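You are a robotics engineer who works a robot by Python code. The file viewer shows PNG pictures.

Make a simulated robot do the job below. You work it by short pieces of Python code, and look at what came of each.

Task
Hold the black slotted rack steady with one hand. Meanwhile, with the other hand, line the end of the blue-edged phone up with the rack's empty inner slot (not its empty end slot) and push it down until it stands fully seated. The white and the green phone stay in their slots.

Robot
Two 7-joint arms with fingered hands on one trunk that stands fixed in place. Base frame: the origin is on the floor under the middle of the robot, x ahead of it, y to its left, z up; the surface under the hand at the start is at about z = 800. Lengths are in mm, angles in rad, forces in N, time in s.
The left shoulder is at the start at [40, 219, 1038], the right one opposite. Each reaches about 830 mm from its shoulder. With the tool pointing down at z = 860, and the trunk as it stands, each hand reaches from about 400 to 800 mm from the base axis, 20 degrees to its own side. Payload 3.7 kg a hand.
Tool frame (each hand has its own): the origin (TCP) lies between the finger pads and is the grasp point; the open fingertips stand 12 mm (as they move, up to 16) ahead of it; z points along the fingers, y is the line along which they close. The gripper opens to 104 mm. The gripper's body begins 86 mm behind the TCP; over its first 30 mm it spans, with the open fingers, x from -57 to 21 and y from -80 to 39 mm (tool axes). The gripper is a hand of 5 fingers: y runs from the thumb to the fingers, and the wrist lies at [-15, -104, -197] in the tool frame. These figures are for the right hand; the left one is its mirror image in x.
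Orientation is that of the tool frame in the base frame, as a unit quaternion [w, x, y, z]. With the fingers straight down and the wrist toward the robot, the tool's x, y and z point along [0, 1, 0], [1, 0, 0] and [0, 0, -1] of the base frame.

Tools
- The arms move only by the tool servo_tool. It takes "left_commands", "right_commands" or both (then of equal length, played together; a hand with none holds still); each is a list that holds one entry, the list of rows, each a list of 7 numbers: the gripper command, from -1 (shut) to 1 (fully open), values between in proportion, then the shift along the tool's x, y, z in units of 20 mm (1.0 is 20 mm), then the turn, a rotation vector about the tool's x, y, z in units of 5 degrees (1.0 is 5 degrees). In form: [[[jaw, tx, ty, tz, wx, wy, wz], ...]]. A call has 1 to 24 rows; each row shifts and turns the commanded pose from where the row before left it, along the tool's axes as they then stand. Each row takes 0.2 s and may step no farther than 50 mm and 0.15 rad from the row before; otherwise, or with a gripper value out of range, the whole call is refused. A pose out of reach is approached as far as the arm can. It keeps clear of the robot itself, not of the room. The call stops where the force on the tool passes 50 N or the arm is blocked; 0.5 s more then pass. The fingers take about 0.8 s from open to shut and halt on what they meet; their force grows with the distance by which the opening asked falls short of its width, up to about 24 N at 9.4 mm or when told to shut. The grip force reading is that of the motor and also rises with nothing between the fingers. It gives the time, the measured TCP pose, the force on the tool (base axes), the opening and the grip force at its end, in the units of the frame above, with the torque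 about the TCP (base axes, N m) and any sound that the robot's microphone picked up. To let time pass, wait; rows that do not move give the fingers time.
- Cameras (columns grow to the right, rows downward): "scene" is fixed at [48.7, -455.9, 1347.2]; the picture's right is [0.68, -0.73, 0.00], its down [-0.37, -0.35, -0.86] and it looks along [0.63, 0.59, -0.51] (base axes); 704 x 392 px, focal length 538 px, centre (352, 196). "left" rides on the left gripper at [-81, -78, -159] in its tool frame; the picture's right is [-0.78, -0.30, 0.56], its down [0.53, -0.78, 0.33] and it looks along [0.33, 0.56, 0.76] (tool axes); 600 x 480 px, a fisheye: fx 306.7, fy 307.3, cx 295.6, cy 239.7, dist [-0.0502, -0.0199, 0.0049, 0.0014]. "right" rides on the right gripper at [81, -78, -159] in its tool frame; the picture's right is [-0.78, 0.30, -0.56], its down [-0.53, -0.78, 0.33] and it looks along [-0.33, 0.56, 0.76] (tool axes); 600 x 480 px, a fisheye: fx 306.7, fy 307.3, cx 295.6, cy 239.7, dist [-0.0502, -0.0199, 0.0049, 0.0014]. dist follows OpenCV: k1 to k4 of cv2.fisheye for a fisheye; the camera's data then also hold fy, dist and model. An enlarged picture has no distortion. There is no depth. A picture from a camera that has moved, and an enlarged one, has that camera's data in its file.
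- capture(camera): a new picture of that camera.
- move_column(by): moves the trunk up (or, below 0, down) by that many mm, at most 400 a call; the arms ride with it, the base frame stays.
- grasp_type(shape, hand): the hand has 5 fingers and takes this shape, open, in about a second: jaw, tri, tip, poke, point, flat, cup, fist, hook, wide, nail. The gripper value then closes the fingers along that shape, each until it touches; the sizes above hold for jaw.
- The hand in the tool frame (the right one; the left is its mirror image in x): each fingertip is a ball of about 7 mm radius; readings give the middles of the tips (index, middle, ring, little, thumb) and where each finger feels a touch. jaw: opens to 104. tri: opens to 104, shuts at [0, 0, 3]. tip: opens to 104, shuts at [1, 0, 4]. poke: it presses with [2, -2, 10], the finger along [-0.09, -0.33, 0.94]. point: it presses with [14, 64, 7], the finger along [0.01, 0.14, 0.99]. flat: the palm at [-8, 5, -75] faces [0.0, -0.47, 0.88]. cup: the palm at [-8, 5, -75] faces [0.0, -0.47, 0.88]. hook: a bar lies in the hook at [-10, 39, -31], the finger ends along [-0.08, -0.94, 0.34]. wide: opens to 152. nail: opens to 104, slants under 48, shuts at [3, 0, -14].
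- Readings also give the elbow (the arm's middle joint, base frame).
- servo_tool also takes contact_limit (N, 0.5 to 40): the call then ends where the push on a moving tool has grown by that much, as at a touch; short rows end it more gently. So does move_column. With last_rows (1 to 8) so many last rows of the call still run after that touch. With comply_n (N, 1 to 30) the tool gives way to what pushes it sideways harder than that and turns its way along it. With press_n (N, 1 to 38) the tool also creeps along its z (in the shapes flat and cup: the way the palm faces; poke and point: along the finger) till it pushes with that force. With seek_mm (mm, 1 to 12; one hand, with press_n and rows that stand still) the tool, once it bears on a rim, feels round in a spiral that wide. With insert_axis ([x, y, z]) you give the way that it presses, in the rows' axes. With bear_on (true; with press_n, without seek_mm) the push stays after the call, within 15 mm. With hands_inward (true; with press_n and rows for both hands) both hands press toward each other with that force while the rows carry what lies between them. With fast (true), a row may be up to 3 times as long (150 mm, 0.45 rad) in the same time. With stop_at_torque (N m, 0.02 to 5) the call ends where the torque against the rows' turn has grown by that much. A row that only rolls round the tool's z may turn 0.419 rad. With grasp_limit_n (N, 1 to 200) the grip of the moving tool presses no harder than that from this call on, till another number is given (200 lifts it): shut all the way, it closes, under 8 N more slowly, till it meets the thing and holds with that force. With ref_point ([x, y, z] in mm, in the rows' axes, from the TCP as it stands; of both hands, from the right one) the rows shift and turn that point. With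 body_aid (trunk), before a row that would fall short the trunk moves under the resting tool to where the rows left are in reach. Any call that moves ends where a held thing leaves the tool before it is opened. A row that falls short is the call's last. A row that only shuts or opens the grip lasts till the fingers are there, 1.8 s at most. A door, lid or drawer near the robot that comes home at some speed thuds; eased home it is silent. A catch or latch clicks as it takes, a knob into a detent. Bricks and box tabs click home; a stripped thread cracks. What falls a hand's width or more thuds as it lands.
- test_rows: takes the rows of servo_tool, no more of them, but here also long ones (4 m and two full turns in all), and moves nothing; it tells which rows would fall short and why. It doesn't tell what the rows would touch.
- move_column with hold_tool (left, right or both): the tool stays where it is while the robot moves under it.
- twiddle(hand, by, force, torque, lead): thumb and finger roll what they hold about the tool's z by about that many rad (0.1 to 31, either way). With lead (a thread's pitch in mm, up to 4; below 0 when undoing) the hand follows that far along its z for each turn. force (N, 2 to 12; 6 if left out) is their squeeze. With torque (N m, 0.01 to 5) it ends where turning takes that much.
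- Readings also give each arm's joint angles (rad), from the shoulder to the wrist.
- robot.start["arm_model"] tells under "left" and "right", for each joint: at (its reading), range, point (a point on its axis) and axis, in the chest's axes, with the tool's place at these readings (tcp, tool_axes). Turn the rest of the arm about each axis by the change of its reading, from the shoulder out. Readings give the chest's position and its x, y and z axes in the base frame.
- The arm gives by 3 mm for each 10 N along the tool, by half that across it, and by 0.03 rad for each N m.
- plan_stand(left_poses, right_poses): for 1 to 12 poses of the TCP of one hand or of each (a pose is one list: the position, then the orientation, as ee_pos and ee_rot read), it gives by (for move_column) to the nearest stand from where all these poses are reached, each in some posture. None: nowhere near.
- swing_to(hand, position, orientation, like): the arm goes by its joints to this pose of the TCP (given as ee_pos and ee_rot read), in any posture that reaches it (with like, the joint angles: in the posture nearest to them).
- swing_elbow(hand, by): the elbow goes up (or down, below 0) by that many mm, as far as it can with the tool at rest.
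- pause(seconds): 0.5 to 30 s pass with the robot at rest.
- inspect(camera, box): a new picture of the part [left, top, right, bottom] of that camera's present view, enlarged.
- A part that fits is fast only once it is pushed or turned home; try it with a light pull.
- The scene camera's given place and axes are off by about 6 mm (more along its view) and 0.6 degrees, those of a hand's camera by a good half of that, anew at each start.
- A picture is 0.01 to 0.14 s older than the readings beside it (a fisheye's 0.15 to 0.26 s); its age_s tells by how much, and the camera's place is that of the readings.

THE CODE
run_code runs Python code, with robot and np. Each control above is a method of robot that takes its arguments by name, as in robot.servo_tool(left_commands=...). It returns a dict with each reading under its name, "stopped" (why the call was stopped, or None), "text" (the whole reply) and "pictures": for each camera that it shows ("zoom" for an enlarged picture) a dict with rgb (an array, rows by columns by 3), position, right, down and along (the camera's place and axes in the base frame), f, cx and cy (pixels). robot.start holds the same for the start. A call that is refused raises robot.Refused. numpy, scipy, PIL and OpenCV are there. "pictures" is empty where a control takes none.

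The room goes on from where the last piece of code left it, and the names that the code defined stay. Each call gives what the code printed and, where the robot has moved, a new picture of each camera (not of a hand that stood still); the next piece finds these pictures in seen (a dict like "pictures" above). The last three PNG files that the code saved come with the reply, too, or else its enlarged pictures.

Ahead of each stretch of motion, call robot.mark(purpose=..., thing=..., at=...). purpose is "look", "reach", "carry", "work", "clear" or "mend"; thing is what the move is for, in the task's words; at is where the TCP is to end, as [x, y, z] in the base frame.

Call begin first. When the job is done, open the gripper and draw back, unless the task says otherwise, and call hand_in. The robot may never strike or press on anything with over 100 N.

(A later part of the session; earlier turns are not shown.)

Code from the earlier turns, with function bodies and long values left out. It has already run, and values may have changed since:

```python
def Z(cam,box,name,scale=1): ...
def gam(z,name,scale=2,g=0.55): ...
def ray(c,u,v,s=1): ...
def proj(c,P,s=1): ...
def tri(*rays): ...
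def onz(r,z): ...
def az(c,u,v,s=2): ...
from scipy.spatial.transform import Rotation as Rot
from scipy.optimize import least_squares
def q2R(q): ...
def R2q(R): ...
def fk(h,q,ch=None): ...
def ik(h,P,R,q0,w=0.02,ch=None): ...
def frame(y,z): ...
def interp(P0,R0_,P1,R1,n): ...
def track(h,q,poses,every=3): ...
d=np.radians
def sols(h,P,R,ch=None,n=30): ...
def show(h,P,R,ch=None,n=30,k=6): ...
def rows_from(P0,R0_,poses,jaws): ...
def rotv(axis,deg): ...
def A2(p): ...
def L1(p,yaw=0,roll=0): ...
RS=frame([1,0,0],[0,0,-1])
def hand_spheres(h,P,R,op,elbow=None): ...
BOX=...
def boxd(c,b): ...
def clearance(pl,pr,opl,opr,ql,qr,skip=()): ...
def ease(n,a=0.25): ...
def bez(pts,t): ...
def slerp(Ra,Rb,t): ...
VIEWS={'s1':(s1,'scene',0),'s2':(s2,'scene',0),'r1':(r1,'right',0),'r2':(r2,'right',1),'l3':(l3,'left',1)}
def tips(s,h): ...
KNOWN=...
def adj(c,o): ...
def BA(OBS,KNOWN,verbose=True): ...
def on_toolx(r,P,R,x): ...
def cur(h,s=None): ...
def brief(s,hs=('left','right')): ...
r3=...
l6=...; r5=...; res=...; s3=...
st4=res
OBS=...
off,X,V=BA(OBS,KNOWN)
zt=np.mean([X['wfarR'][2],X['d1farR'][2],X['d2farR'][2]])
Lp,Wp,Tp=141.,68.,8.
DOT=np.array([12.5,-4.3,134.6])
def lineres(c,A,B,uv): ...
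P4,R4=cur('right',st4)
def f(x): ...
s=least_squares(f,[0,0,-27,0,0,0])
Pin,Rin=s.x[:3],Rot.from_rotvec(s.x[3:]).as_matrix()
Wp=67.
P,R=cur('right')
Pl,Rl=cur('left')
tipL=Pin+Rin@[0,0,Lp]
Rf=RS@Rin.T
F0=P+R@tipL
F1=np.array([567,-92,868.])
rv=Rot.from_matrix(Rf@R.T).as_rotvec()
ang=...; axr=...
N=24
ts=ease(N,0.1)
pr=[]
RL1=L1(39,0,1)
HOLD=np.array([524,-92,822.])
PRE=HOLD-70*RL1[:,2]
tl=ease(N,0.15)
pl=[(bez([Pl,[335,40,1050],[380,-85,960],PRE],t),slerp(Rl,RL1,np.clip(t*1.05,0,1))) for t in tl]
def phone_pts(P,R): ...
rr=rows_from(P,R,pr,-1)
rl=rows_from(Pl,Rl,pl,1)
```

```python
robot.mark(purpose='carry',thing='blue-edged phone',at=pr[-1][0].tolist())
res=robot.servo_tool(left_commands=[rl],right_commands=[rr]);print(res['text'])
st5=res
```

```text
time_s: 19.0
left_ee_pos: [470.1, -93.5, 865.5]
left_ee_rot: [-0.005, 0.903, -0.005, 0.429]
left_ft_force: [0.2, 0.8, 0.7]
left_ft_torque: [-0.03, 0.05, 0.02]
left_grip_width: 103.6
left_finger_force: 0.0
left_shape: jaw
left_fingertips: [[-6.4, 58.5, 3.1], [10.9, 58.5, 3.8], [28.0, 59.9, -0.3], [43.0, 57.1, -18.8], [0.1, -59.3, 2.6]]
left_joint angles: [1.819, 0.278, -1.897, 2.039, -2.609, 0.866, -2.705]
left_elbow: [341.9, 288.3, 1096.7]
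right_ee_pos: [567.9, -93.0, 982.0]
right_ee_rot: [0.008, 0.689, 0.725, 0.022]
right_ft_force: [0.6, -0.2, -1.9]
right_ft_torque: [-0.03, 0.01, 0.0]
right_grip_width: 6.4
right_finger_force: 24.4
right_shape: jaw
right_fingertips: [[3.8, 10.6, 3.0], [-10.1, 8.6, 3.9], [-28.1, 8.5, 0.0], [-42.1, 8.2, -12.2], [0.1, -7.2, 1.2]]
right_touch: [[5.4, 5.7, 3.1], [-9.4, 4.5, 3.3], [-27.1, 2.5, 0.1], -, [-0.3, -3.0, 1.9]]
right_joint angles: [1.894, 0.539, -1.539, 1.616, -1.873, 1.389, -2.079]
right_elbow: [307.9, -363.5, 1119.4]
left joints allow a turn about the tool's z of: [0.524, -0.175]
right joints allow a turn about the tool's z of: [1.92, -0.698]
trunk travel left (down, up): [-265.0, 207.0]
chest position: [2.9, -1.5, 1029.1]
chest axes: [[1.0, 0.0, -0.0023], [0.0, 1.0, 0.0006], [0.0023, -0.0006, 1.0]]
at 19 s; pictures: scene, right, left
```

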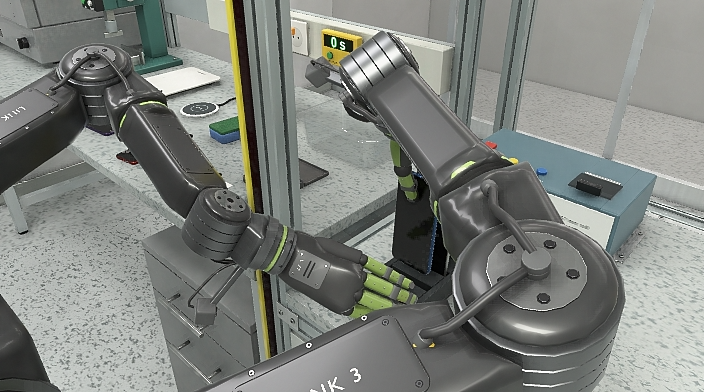

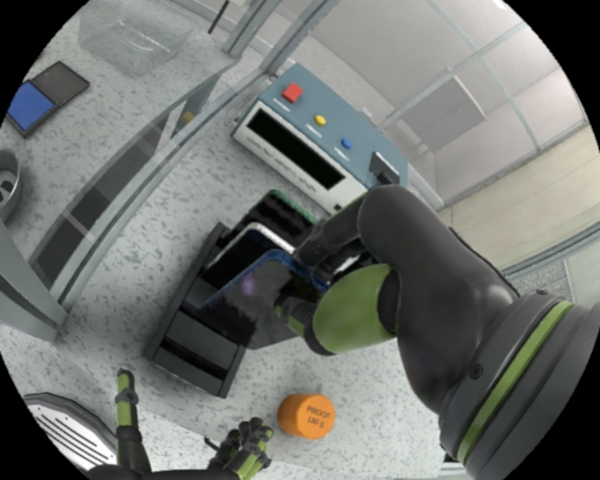

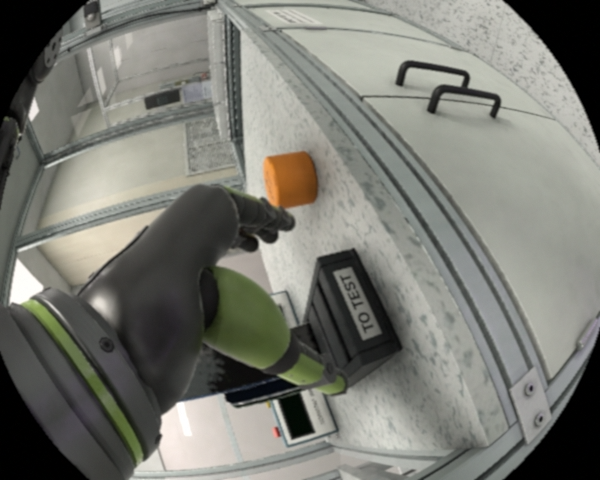

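```python
r6=Z('right',[105,230,335,460],'r6.png');gam(r6,'r6.png',g=0.5)
l7=Z('left',[200,195,420,425],'l7.png');gam(l7,'l7.png',g=0.5)
s4=Z('scene',[350,165,480,315],'s4.png');gam(s4,'s4.png',g=0.5,scale=2)
```

```text
r6.png (600, 600) 477.7 512.6 17.8
l7.png (600, 600) 642.8 256.1 100.8
s4.png (704, 392) 1407.3 187.4 81.0
at 19 s; pictures: r6.png, l7.png, s4.png
```

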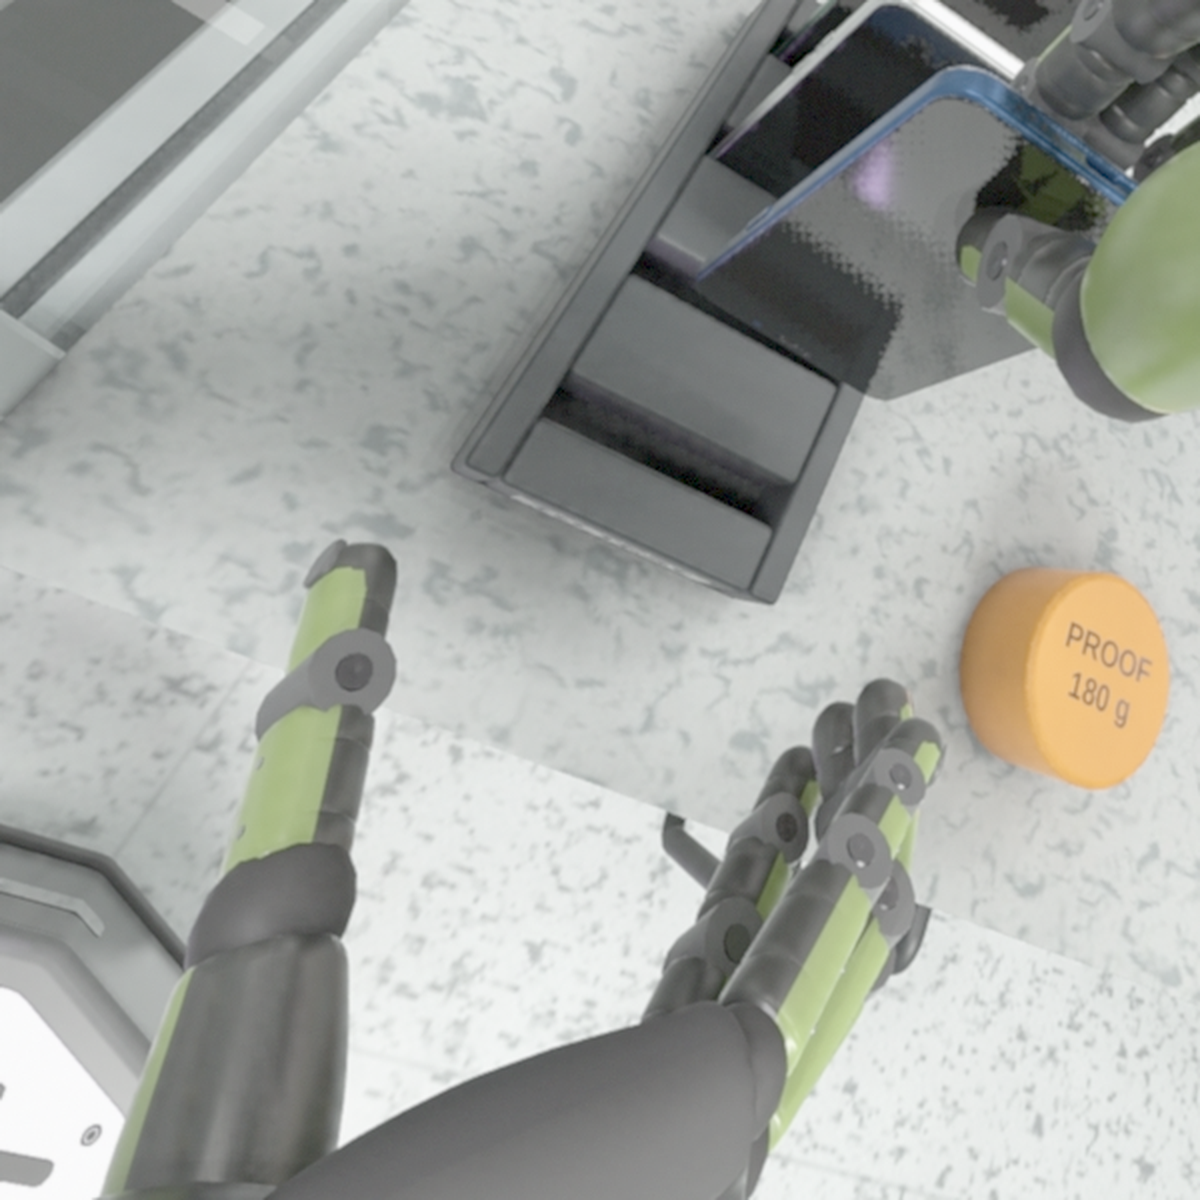

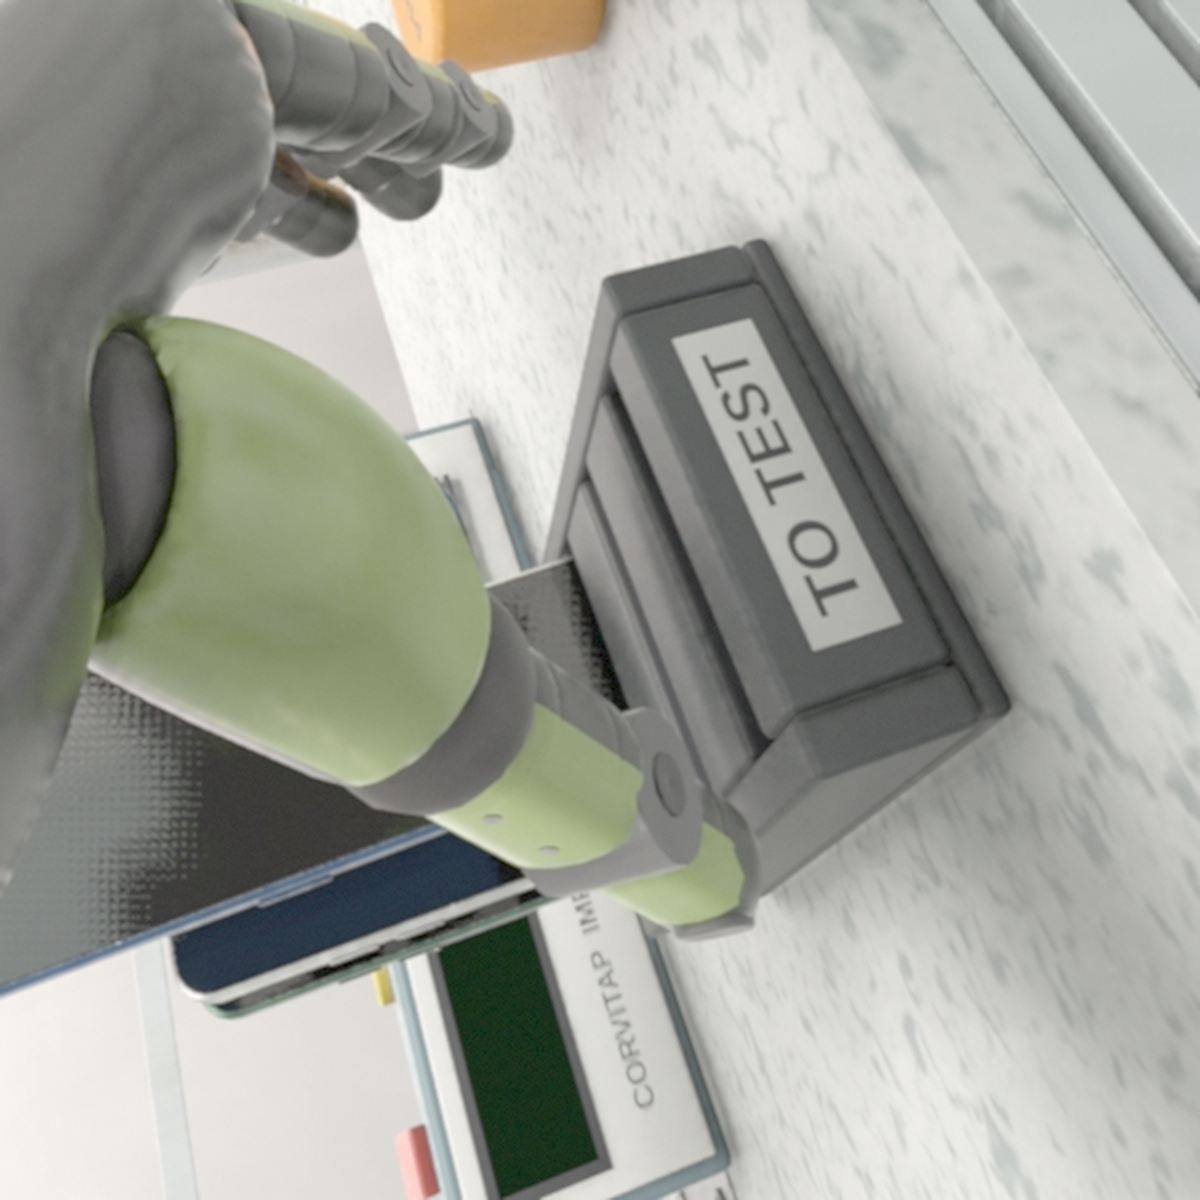

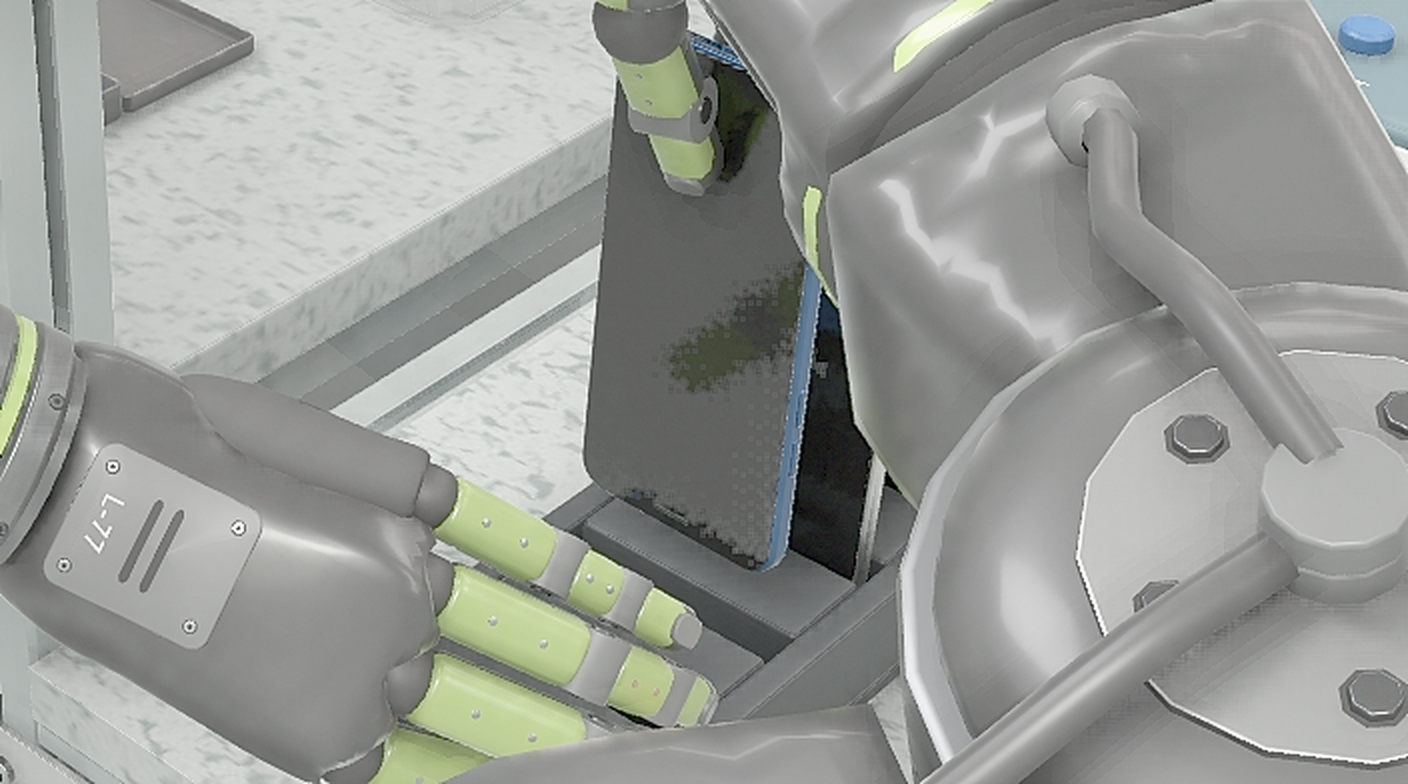

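```python
VIEWS.update({'r6':(r6,'right',5),'l7':(l7,'left',5),'s4':(s4,'scene',0)})
OBS+=[('labTR','l7',671,338),('labBR','l7',752,318),('labTL','l7',813,652),('labBL','l7',903,622),
('NRb','l7',768,241),('NLb','l7',1011,708),('NLt','l7',820,777),('NRt','l7',605,279),
('wfarR','r6',772,527),('wfarL','r6',542,417),('d1farR','r6',837,386),('d1farR','s4',763,661),('d2farR','s4',853,582),
('d1farL','r6',632,273),('d1farL','l6',328,940),('d2farL','r6',706,155),('d2farL','l6',250,913),('NLt','r6',467,464),('NRt','r6',775,603)]
TL=tips(st5,'left')
KNOWN2=KNOWN+[(TL[0],'l7',478,130),(TL[1],'l7',408,186),(TL[2],'l7',325,222),(TL[4],'r6',368,570),(TL[0],'r6',797,768),(TL[1],'r6',835,725),(TL[2],'r6',883,703),(TL[3],'r6',918,745)]
off,X,V=BA(OBS,KNOWN2)
zt=np.mean([X['wfarR'][2],X['d1farR'][2],X['d2farR'][2]])
print('slot edges r6',[onz(ray(V['r6'],*p,2),zt)[:2] for p in [(632,273),(735,328),(837,386),(655,238),(700,263)]])
print('slot edges s4',[onz(ray(V['s4'],*p,2),zt)[:2] for p in [(763,661),(700,625),(797,636),(700,583),(585,522)]])
P5,R5=cur('right',st5)
def fitphone(P,R,pts,lines,x0,prior=None):
    def f(x):
        Rp=R@Rot.from_rotvec(x[3:6]).as_matrix();Pp=P+R@x[:3];W=lambda p:Pp+Rp@np.array(p,float)
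        r=[]
        for v,p,uv in pts: r+=list(proj(V[v],W(p),2)-uv)
        for v,a,b,uvs in lines:
            for uv in uvs: r.append(lineres(V[v],W(a),W(b),uv))
        r+=list((x[:3]-x0[:3])/1.5)
        return np.array(r)
    s=least_squares(f,x0,loss='soft_l1',f_scale=2);print('in hand',s.x[:3],np.degrees(s.x[3:6]),'res',s.fun)
    Rp=R@Rot.from_rotvec(s.x[3:6]).as_matrix();Pp=P+R@s.x[:3]
    print('top',Pp,'bottom',Pp+Rp@[0,0,Lp],'corners',Pp+Rp@[Wp/2,0,Lp],Pp+Rp@[-Wp/2,0,Lp],'err deg',np.degrees(Rot.from_matrix(Rp@RS.T).as_rotvec()))
    return s.x
hw=Wp/2
pts=[('s4',DOT,(637,495)),('r6',DOT,(757,325))]
lines=[('s4',[hw-0.7,-3,10],[hw-0.7,-3,130],[(614,110),(600,280),(586,440)]),
('s4',[-hw,0,10],[-hw,0,130],[(811,290),(797,400),(779,540)]),
('r6',[hw,0,10],[hw,0,130],[(915,102),(820,175),(715,262)]),
('r6',[-hw+0.7,-3,10],[-hw+0.7,-3,130],[(905,394),(1030,352)]),
('r6',[-20,0,0],[20,0,0],[(1010,102),(1110,178)]),
('l7',[hw,0,10],[hw,0,130],[(10,987),(200,917),(420,836)]),
('s4',[-20,-3,Lp-0.7],[20,-3,Lp-0.7],[(625,500),(740,564)])]
xin=fitphone(P5,R5,pts,lines,np.r_[Pin,Rot.from_matrix(Rin).as_rotvec()])
```

```text
scene [ 2.5 -0.3  8.4] [-0.01, 0.11, 0.06]
right [ 0.2  0.4 -0.2] [-0.23, 0.28, 0.18]
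left [-3.8 -1.2  0.5] [-0.08, 0.19, 0.03]
FRt [ 679.  -137.6  835.2] [('s2', 2), ('r1', 2), ('r2', 0), ('r5', 5)]
NLb [500.7 -43.7 803.1] [('r2', 2), ('l3', 5), ('l6', 2), ('l7', 2)]
NLt [500.6 -43.6 836.4] [('s1', 1), ('r1', 1), ('l3', 4), ('l7', 1), ('r6', 2)]
NRb [ 501.6 -137.1  801.3] [('s1', 2), ('r1', 2), ('r2', 3), ('r3', 3), ('r5', 3), ('s3', 2), ('l7', 1)]
NRt [ 501.3 -138.   835.7] [('s1', 2), ('r1', 6), ('r2', 6), ('l3', 1), ('l7', 4), ('r6', 3)]
bdot [ 593.5 -103.1  845.4] [('s1', 1), ('r1', 2), ('r2', 1), ('l3', 2), ('r3', 2)]
d1farL [560.9 -53.7 837.2] [('r6', 1), ('l6', 1)]
d1farR [ 561.4 -127.8  835.6] [('r5', 2), ('s1', 3), ('r3', 1), ('r6', 0), ('s4', 2)]
d2farL [604.2 -53.8 837. ] [('r6', 1), ('l6', 1)]
d2farR [ 605.3 -127.8  835.6] [('r5', 2), ('s1', 1), ('r3', 2), ('s4', 6)]
labBL [499.8 -60.5 813.1] [('s3', 1), ('l6', 2), ('l7', 1)]
labBR [ 499.9 -120.5  812.8] [('s3', 1), ('r5', 1), ('r3', 1), ('r2', 2), ('s1', 1), ('l7', 0)]
labTL [499.7 -60.5 829.4] [('s3', 1), ('l6', 1), ('l7', 1)]
labTR [ 499.9 -120.5  829.3] [('s3', 2), ('r5', 3), ('s1', 1), ('l7', 1)]
port [458.5 -90.1 840. ] [('s1', 0), ('r2', 4), ('l3', 1), ('r3', 2)]
wdot [ 618.  -103.4  943.8] [('r2', 1), ('s2', 2), ('r1', 2), ('r5', 1)]
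wfarL [517.2 -53.7 836.7] [('l6', 1), ('s3', 1), ('r6', 1)]
wfarR [ 517.7 -127.6  835.4] [('r5', 1), ('s1', 2), ('r3', 1), ('s3', 2), ('r6', 2)]
[4, 3, 10, 2, 7, 13, 7, 5, 4, 6, 13, 4, 3, 1, 8]
slot edges r6 [array([561.4, -53.8]), array([561.8, -89.3]), array([ 561.3, -127.8]), array([573.7, -54. ]), array([573.8, -69.8])]
slot edges s4 [array([ 561.4, -127.3]), array([ 561.8, -105.5]), array([ 576.3, -128. ]), array([576.4, -94.4]), array([575.9, -52.9])]
in hand [ -3.2   1.4 -27.1] [ 6.5 -1.9  5.9] res [-1.3 -2.6  2.5 -2.  -0.  -0.8 -0.7  1.2  1.2  1.5 -0.6  1.1 -2.   2.5
  0.5  0.5 -0.1 -1.1 -0.4  0.4  1.   2.1 -2.5  0.5 -0.7]
top [ 568.4  -96.7 1009. ] bottom [558.3 -98.5 868.4] corners [560.  -65.1 867.9] [ 556.6 -132.   869. ] err deg [-0.8  4.1 -3. ]
at 19 s; pictures: none, as the robot has not moved
```

```python
Pl,Rl=cur('left')
HOLD=np.array([521,-91,823.5]);RL1=L1(39,0,0.5)
tt=ease(7,0.3)
pl=[(bez([Pl,Pl+(HOLD-Pl)*0.4+[0,1.5,0],HOLD],t),slerp(Rl,RL1,min(1,2*t))) for t in tt]
rl=rows_from(Pl,Rl,pl,1)
t=robot.test_rows(left_commands=[rl])['text'];print(t)
if 'every row is in reach' in t:
    robot.mark(purpose='reach',thing='black slotted rack',at=HOLD.tolist())
    res=robot.servo_tool(left_commands=[rl],contact_limit=4);print(res['text'])
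    r7=Z('right',[105,230,335,460],'r7.png');gam(r7,'r7.png',g=0.5)
    l8=Z('left',[200,175,420,425],'l8.png');gam(l8,'l8.png',g=0.5)
```

```text
every row is in reach
left fingertips at the last pose, as now bent (base frame): [[519.0, -149.0, 816.0], [530.0, -150.0, 829.0], [538.0, -151.0, 844.0], [533.0, -148.0, 868.0], [522.0, -32.0, 823.0]]
time_s: 22.3
left_ee_pos: [513.4, -90.4, 828.9]
left_ee_rot: [-0.005, 0.902, 0.0, 0.431]
left_ft_force: [0.0, 0.0, 0.6]
left_ft_torque: [0.05, 0.01, -0.03]
left_grip_width: 98.9
left_finger_force: 0.1
left_shape: jaw
left_fingertips: [[-5.3, 58.3, 2.9], [10.9, 58.5, 3.8], [28.0, 59.9, -0.3], [43.0, 57.1, -18.8], [-0.2, -59.4, 1.5]]
left_touch: [[-4.3, 46.3, -11.1], -, -, -, [-2.3, -48.6, -13.0]]
left_joint angles: [1.724, 0.274, -1.943, 1.883, -2.695, 0.749, -2.735]
left_elbow: [349.0, 286.0, 1072.3]
right_ee_pos: [567.9, -92.7, 981.9]
right_ee_rot: [0.008, 0.688, 0.725, 0.022]
right_ft_force: [0.1, 0.1, -2.1]
right_ft_torque: [0.01, -0.02, 0.01]
right_grip_width: 6.5
right_finger_force: 24.3
right_shape: jaw
right_fingertips: [[5.8, 9.7, 3.5], [-11.1, 8.3, 2.9], [-27.8, 9.8, 1.3], [-42.1, 8.2, -12.2], [0.1, -7.2, 1.2]]
right_touch: [[7.0, 5.3, 3.3], [-11.3, 4.1, 2.9], [-27.3, 3.9, -0.1], -, [0.0, -2.8, 2.2]]
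right_joint angles: [1.894, 0.539, -1.539, 1.616, -1.873, 1.389, -2.079]
right_elbow: [307.9, -363.5, 1119.4]
left joints allow a turn about the tool's z of: [0.524, -0.175]
trunk travel left (down, up): [-265.0, 206.0]
chest position: [3.0, -1.5, 1029.1]
chest axes: [[1.0, 0.0, -0.0023], [0.0, 1.0, 0.0006], [0.0023, -0.0006, 1.0]]
stopped in row 7 (left hand): the force on the tool changed by as much as was asked; the commanded pose now lies on the row's line, as far along as the tool got
r7.png (600, 600) 477.7 512.6 17.8
l8.png (600, 600) 596.5 259.2 136.7
at 22 s; pictures: scene, left, r7.png, l8.png
```

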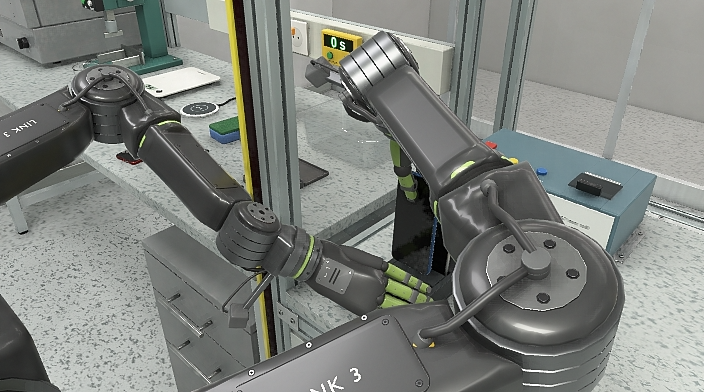

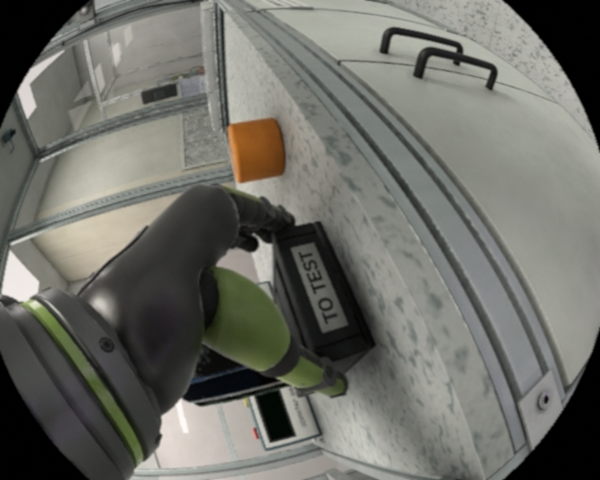

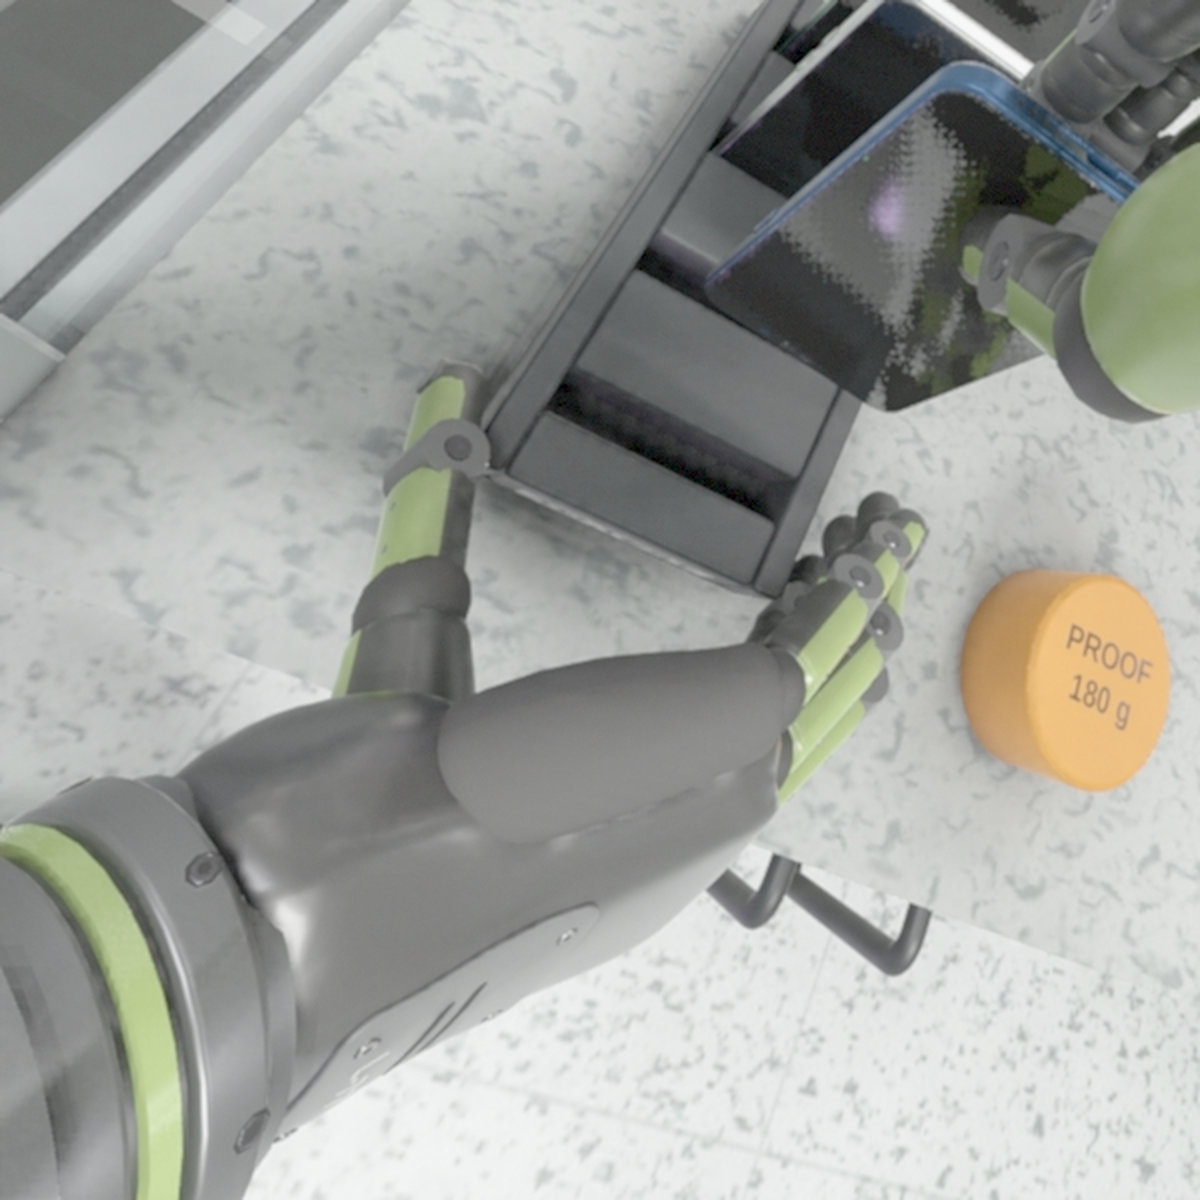

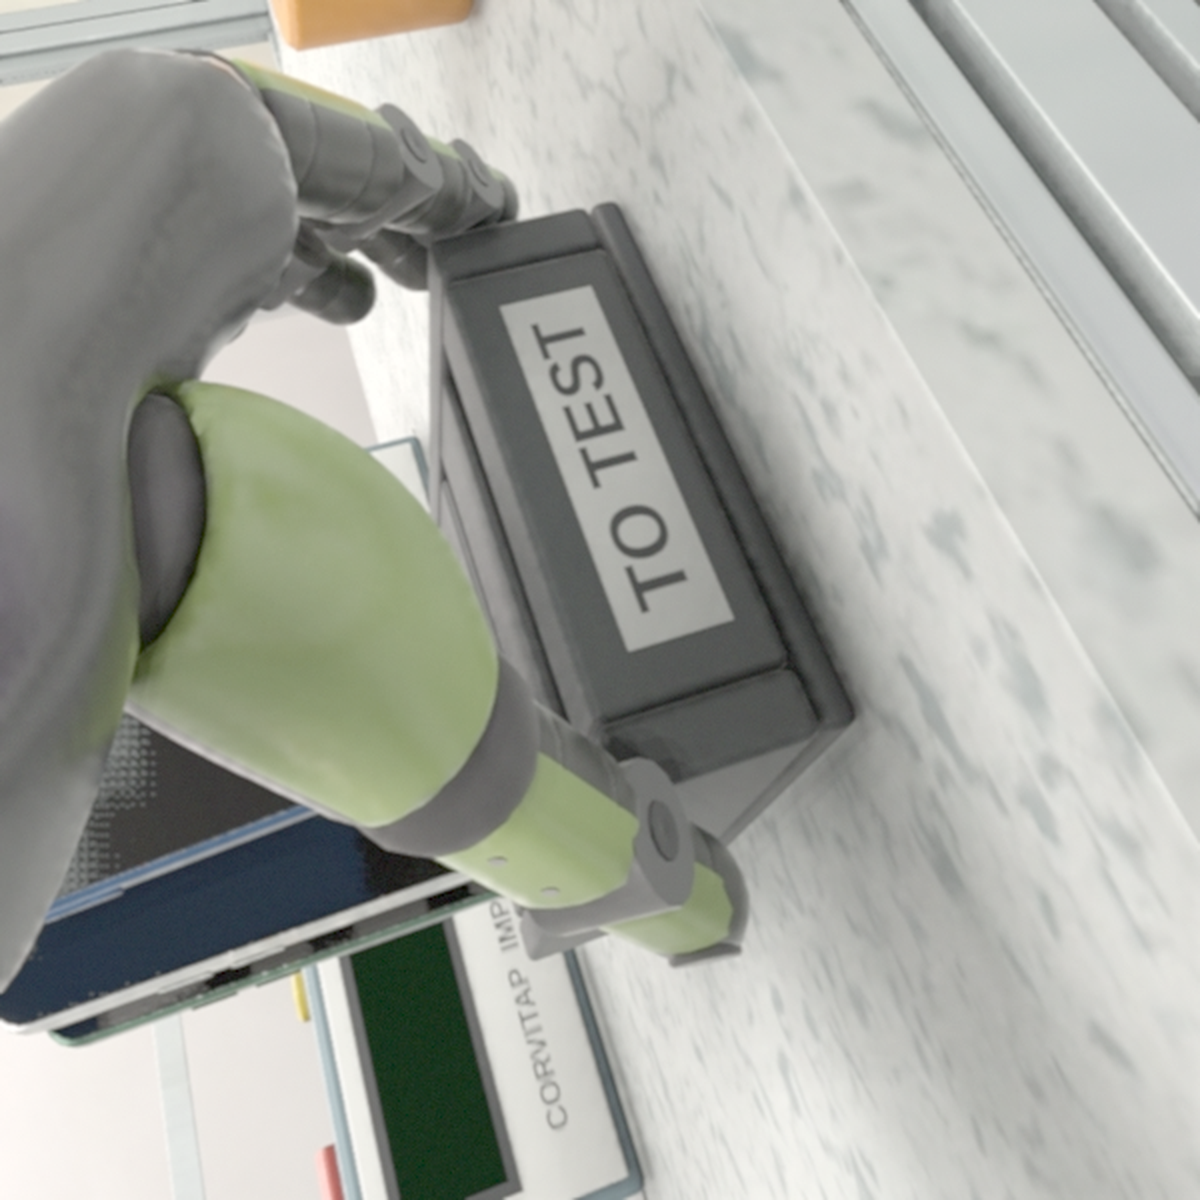

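```python
st6=res
s5=Z('scene',[375,185,465,300],'s5.png');gam(s5,'s5.png',g=0.5,scale=2)
r8=Z('right',[160,235,330,375],'r8.png');gam(r8,'r8.png',g=0.5)
l9=Z('left',[150,330,330,430],'l9.png');gam(l9,'l9.png',g=0.5)
print(robot.capture(camera='scene')['text'])
```

```text
s5.png (704, 392) 1835.6 120.2 37.5
r8.png (600, 600) 924.7 486.7 65.1
l9.png (600, 600) 772.5 496.5 -142.1
taken
at 22 s; pictures: s5.png, r8.png, l9.png
```

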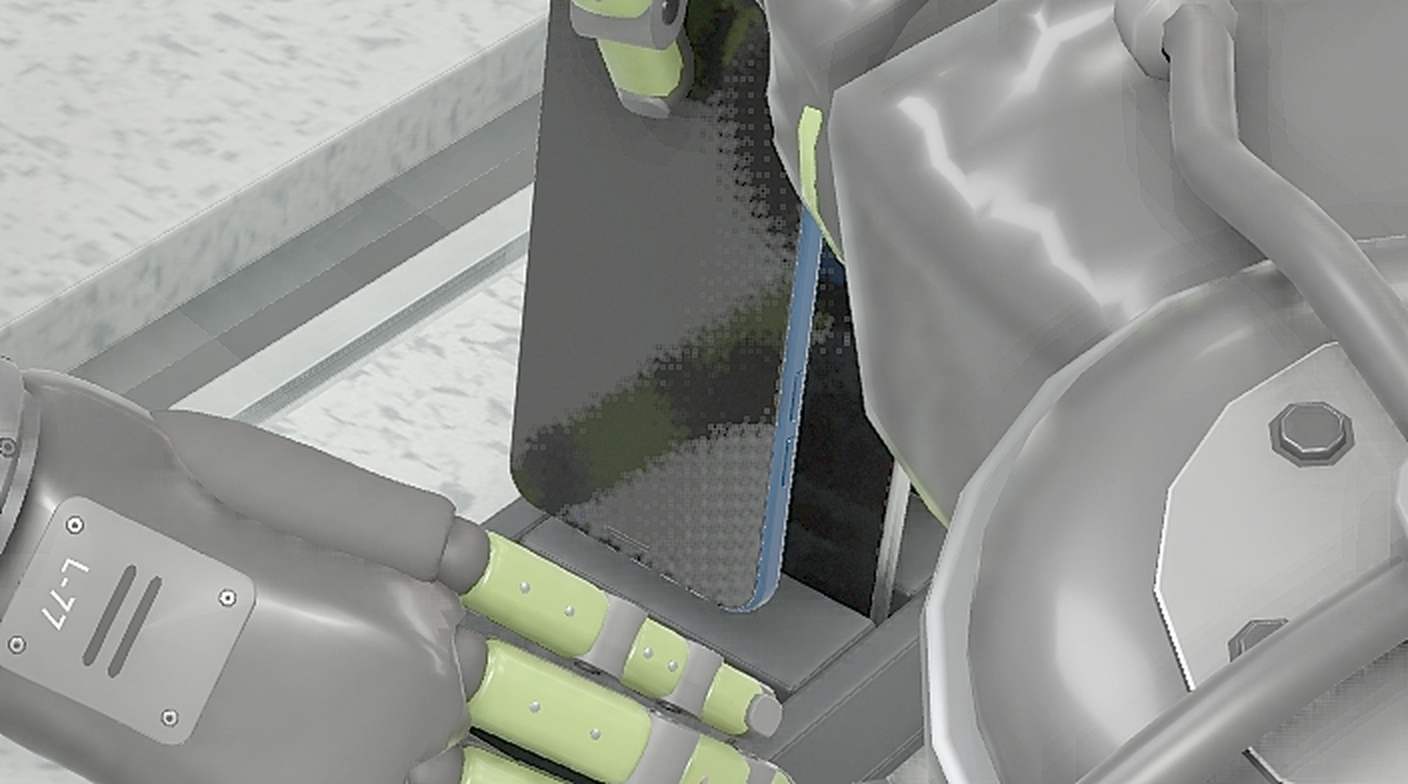

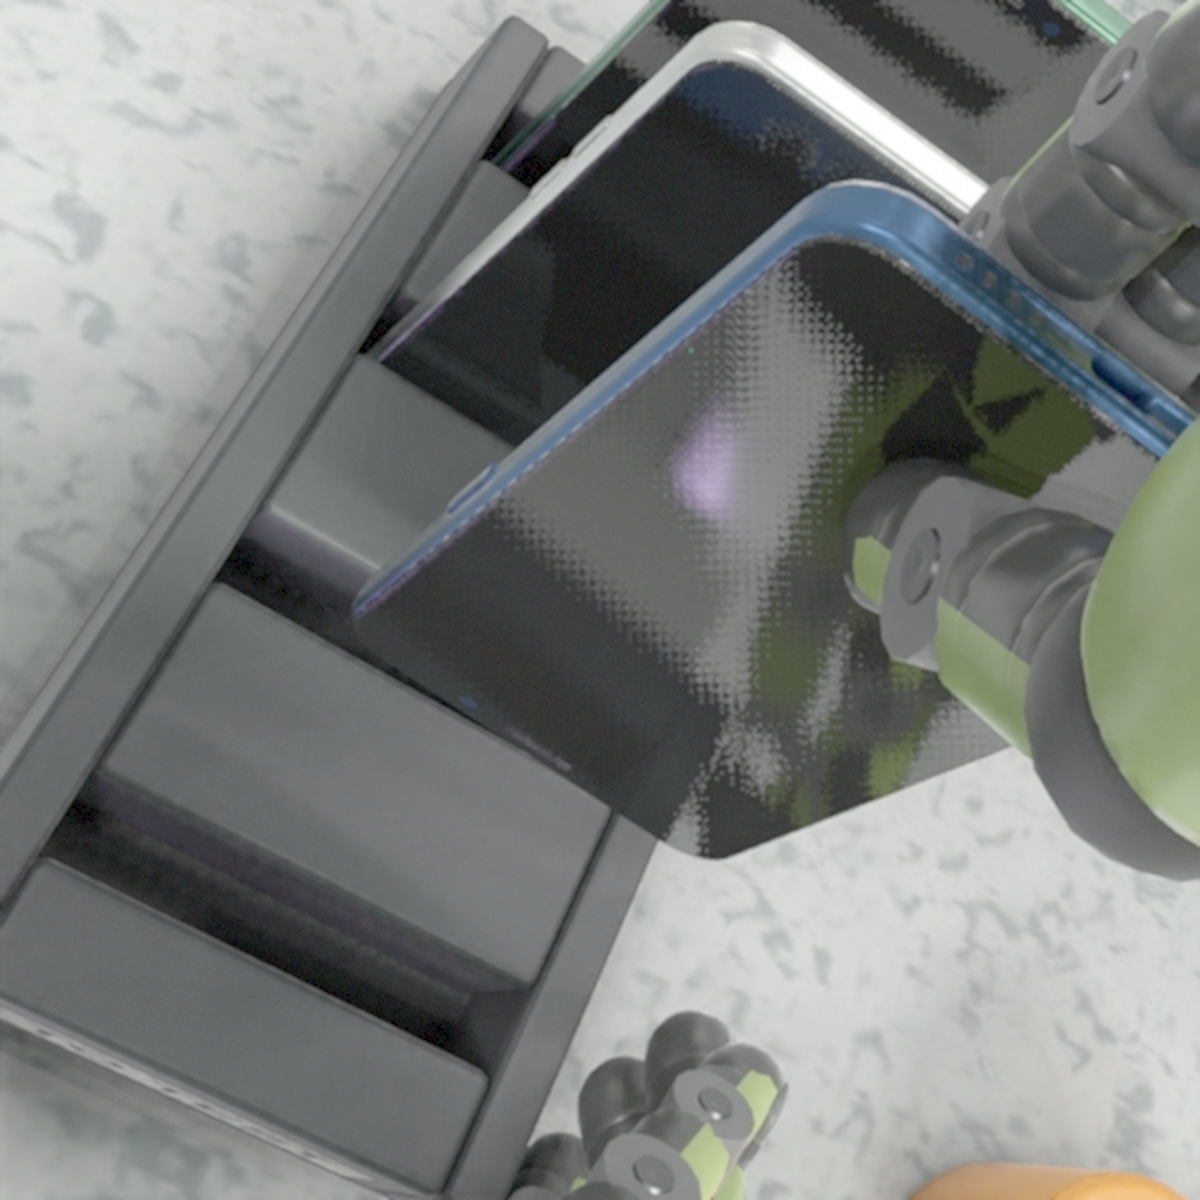

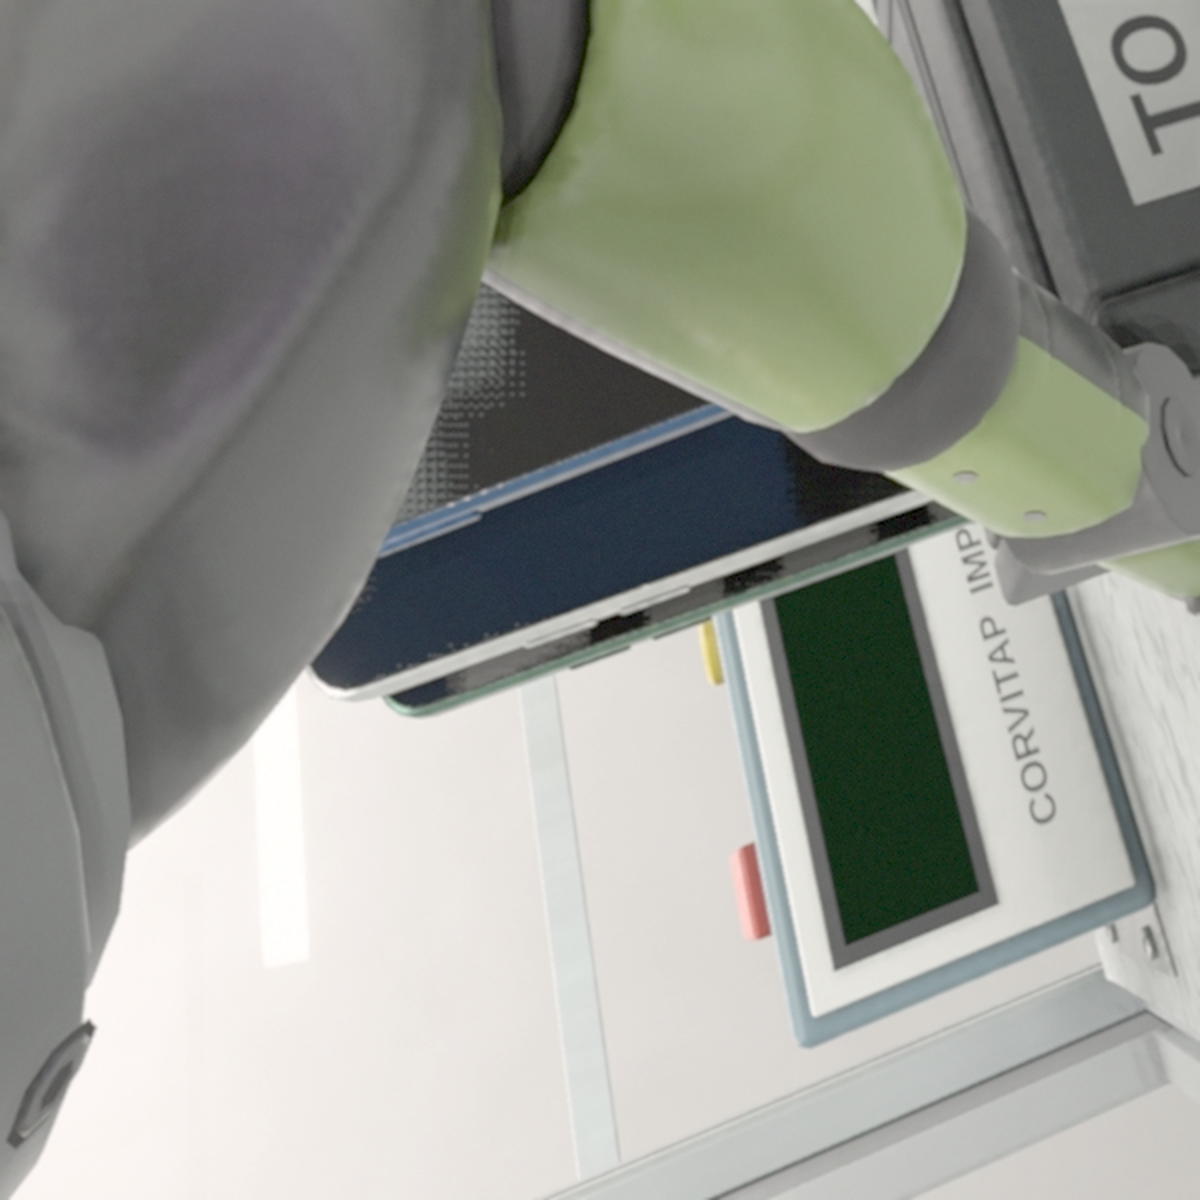

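```python
def addv(name,z,cam): V[name]=adj(z,off[cam])
addv('s5',s5,'scene');addv('r8',r8,'right');addv('l9',l9,'left');addv('l8',l8,'left');addv('r7',r7,'right')
print('r8 d1far',[onz(ray(V['r8'],*p,2),836)[:2] for p in [(220,581),(410,688),(612,810)]],'d2 near',[onz(ray(V['r8'],*p,2),836)[:2] for p in [(268,506),(370,566)]],'d2far',onz(ray(V['r8'],358,351,2),836),'wall',[onz(ray(V['r8'],*p,2),836)[:2] for p in [(45,857),(489,1078)]])
print('s5 d2',[onz(ray(V['s5'],*p,2),836)[:2] for p in [(520,540),(790,688),(874,622)]])
P6,R6=cur('right',st6)
pts=[('r8',DOT,(467,702)),('r8',[0,0,0],(1127,385)),('r8',[0,-4.3,135.5],(540,750)),('s5',[0,-4.3,135.5],(628,538))]
lines=[('s5',[hw-0.7,-3,10],[hw-0.7,-3,130],[(548,20),(530,240),(512,440)]),
('s5',[-hw,0,10],[-hw,0,130],[(811,235),(793,380),(768,570)]),
('r8',[hw,0,10],[hw,0,130],[(770,250),(600,390),(400,567)]),
('r8',[-hw+0.7,-3,10],[-hw+0.7,-3,130],[(750,848),(1000,751)]),
('r8',[-20,0,0],[20,0,0],[(965,261),(1012,297)]),
('l9',[hw,0,10],[hw,0,130],[(500,495),(710,415)]),
('s5',[-20,-3,Lp-0.7],[20,-3,Lp-0.7],[(560,517),(715,606)])]
xin=fitphone(P6,R6,pts,lines,xin)
```

```text
r8 d1far [array([562.6, -53.9]), array([562.3, -88.2]), array([ 560.8, -128. ])] d2 near [array([576.2, -54. ]), array([575.9, -72.9])] d2far [606.1 -53.  836. ] wall [array([518.5, -53.7]), array([ 518. , -127.5])]
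s5 d2 [array([577.5, -53.2]), array([ 577. , -127.2]), array([ 607.4, -127.6])]
in hand [ -2.8   1.7 -28.5] [ 7.6 -3.1  6.2] res [ 1.4  3.4  4.1  0.5 -0.7  2.1 -1.4 -0.2  1.6  1.8  3.5 -0.8  0.1  2.6
 -3.8  1.3 -2.   0.8 -1.7  1.4  0.4 -2.4 -2.1  0.6 -3.1  0.3  0.2 -0.9]
top [ 568.6  -96.  1010.4] bottom [ 555.8 -100.6  870. ] corners [557.6 -67.2 868.7] [ 553.9 -134.1  871.3] err deg [-2.   5.2 -3.2]
at 22 s; pictures: none, as the robot has not moved
```

```python
robot.mark(purpose='work',thing='black slotted rack',at=[510.5,-90.6,825.3])
res=robot.servo_tool(left_commands=[[[1,-0.12,0,-0.01,0,0,0],[0.85,-0.11,0,-0.01,0,0,0],[0.4,0,0,0,0,0,0],[-1,0,0,0,0,0,0]]],grasp_limit_n=16);print(res['text'])
r9=Z('right',[125,235,330,440],'r9.png');gam(r9,'r9.png',g=0.5)
l10=Z('left',[200,175,420,425],'l10.png');gam(l10,'l10.png',g=0.5)
s6=Z('scene',[375,185,465,300],'s6.png');gam(s6,'s6.png',g=0.5,scale=2)
```

```text
time_s: 23.9
left_ee_pos: [510.1, -91.0, 826.3]
left_ee_rot: [-0.004, 0.902, 0.0, 0.431]
left_ft_force: [-0.6, 0.5, 3.3]
left_mean force: [-0.46, 0.95, 3.43]
left_ft_torque: [-0.09, 0.02, -0.12]
left_grip_width: 96.1
left_finger_force: 11.5
left_shape: jaw
left_fingertips: [[-5.9, 56.6, 3.5], [11.5, 54.2, 3.1], [27.1, 47.9, -0.1], [43.8, 49.5, -15.2], [0.7, -54.9, 3.3]]
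left_touch: [[-4.5, 49.4, -4.6], [10.7, 48.6, 3.7], -, -, [1.7, -46.8, -9.6]]
left_joint angles: [1.716, 0.278, -1.941, 1.894, -2.71, 0.759, -2.728]
left_elbow: [348.3, 288.4, 1067.1]
right_ee_pos: [567.6, -92.9, 982.2]
right_ee_rot: [0.009, 0.689, 0.725, 0.022]
right_ft_force: [-0.1, -0.3, -1.7]
right_mean force: [0.09, 0.28, -1.48]
right_ft_torque: [0.0, -0.02, 0.0]
right_grip_width: 6.5
right_finger_force: 23.7
right_shape: jaw
right_fingertips: [[6.5, 9.8, 4.1], [-11.1, 8.3, 2.9], [-27.8, 9.8, 1.3], [-42.1, 8.2, -12.2], [0.1, -7.2, 1.2]]
right_touch: [[7.3, 6.4, 3.3], [-10.9, 4.8, 3.3], [-26.6, 3.7, -0.5], -, [0.3, -3.3, 1.4]]
right_joint angles: [1.894, 0.539, -1.539, 1.616, -1.873, 1.389, -2.08]
right_elbow: [307.9, -363.5, 1119.4]
left joints allow a turn about the tool's z of: [0.524, -0.175]
trunk travel left (down, up): [-265.0, 206.0]
chest position: [2.5, -1.4, 1029.1]
chest axes: [[1.0, -0.0001, -0.0019], [0.0001, 1.0, 0.0005], [0.0019, -0.0005, 1.0]]
r9.png (600, 600) 611.3 509.4 10.5
l10.png (600, 600) 596.5 259.2 136.7
s6.png (704, 392) 1835.6 120.2 37.5
at 24 s; pictures: scene, left, r9.png, l10.png, s6.png
```

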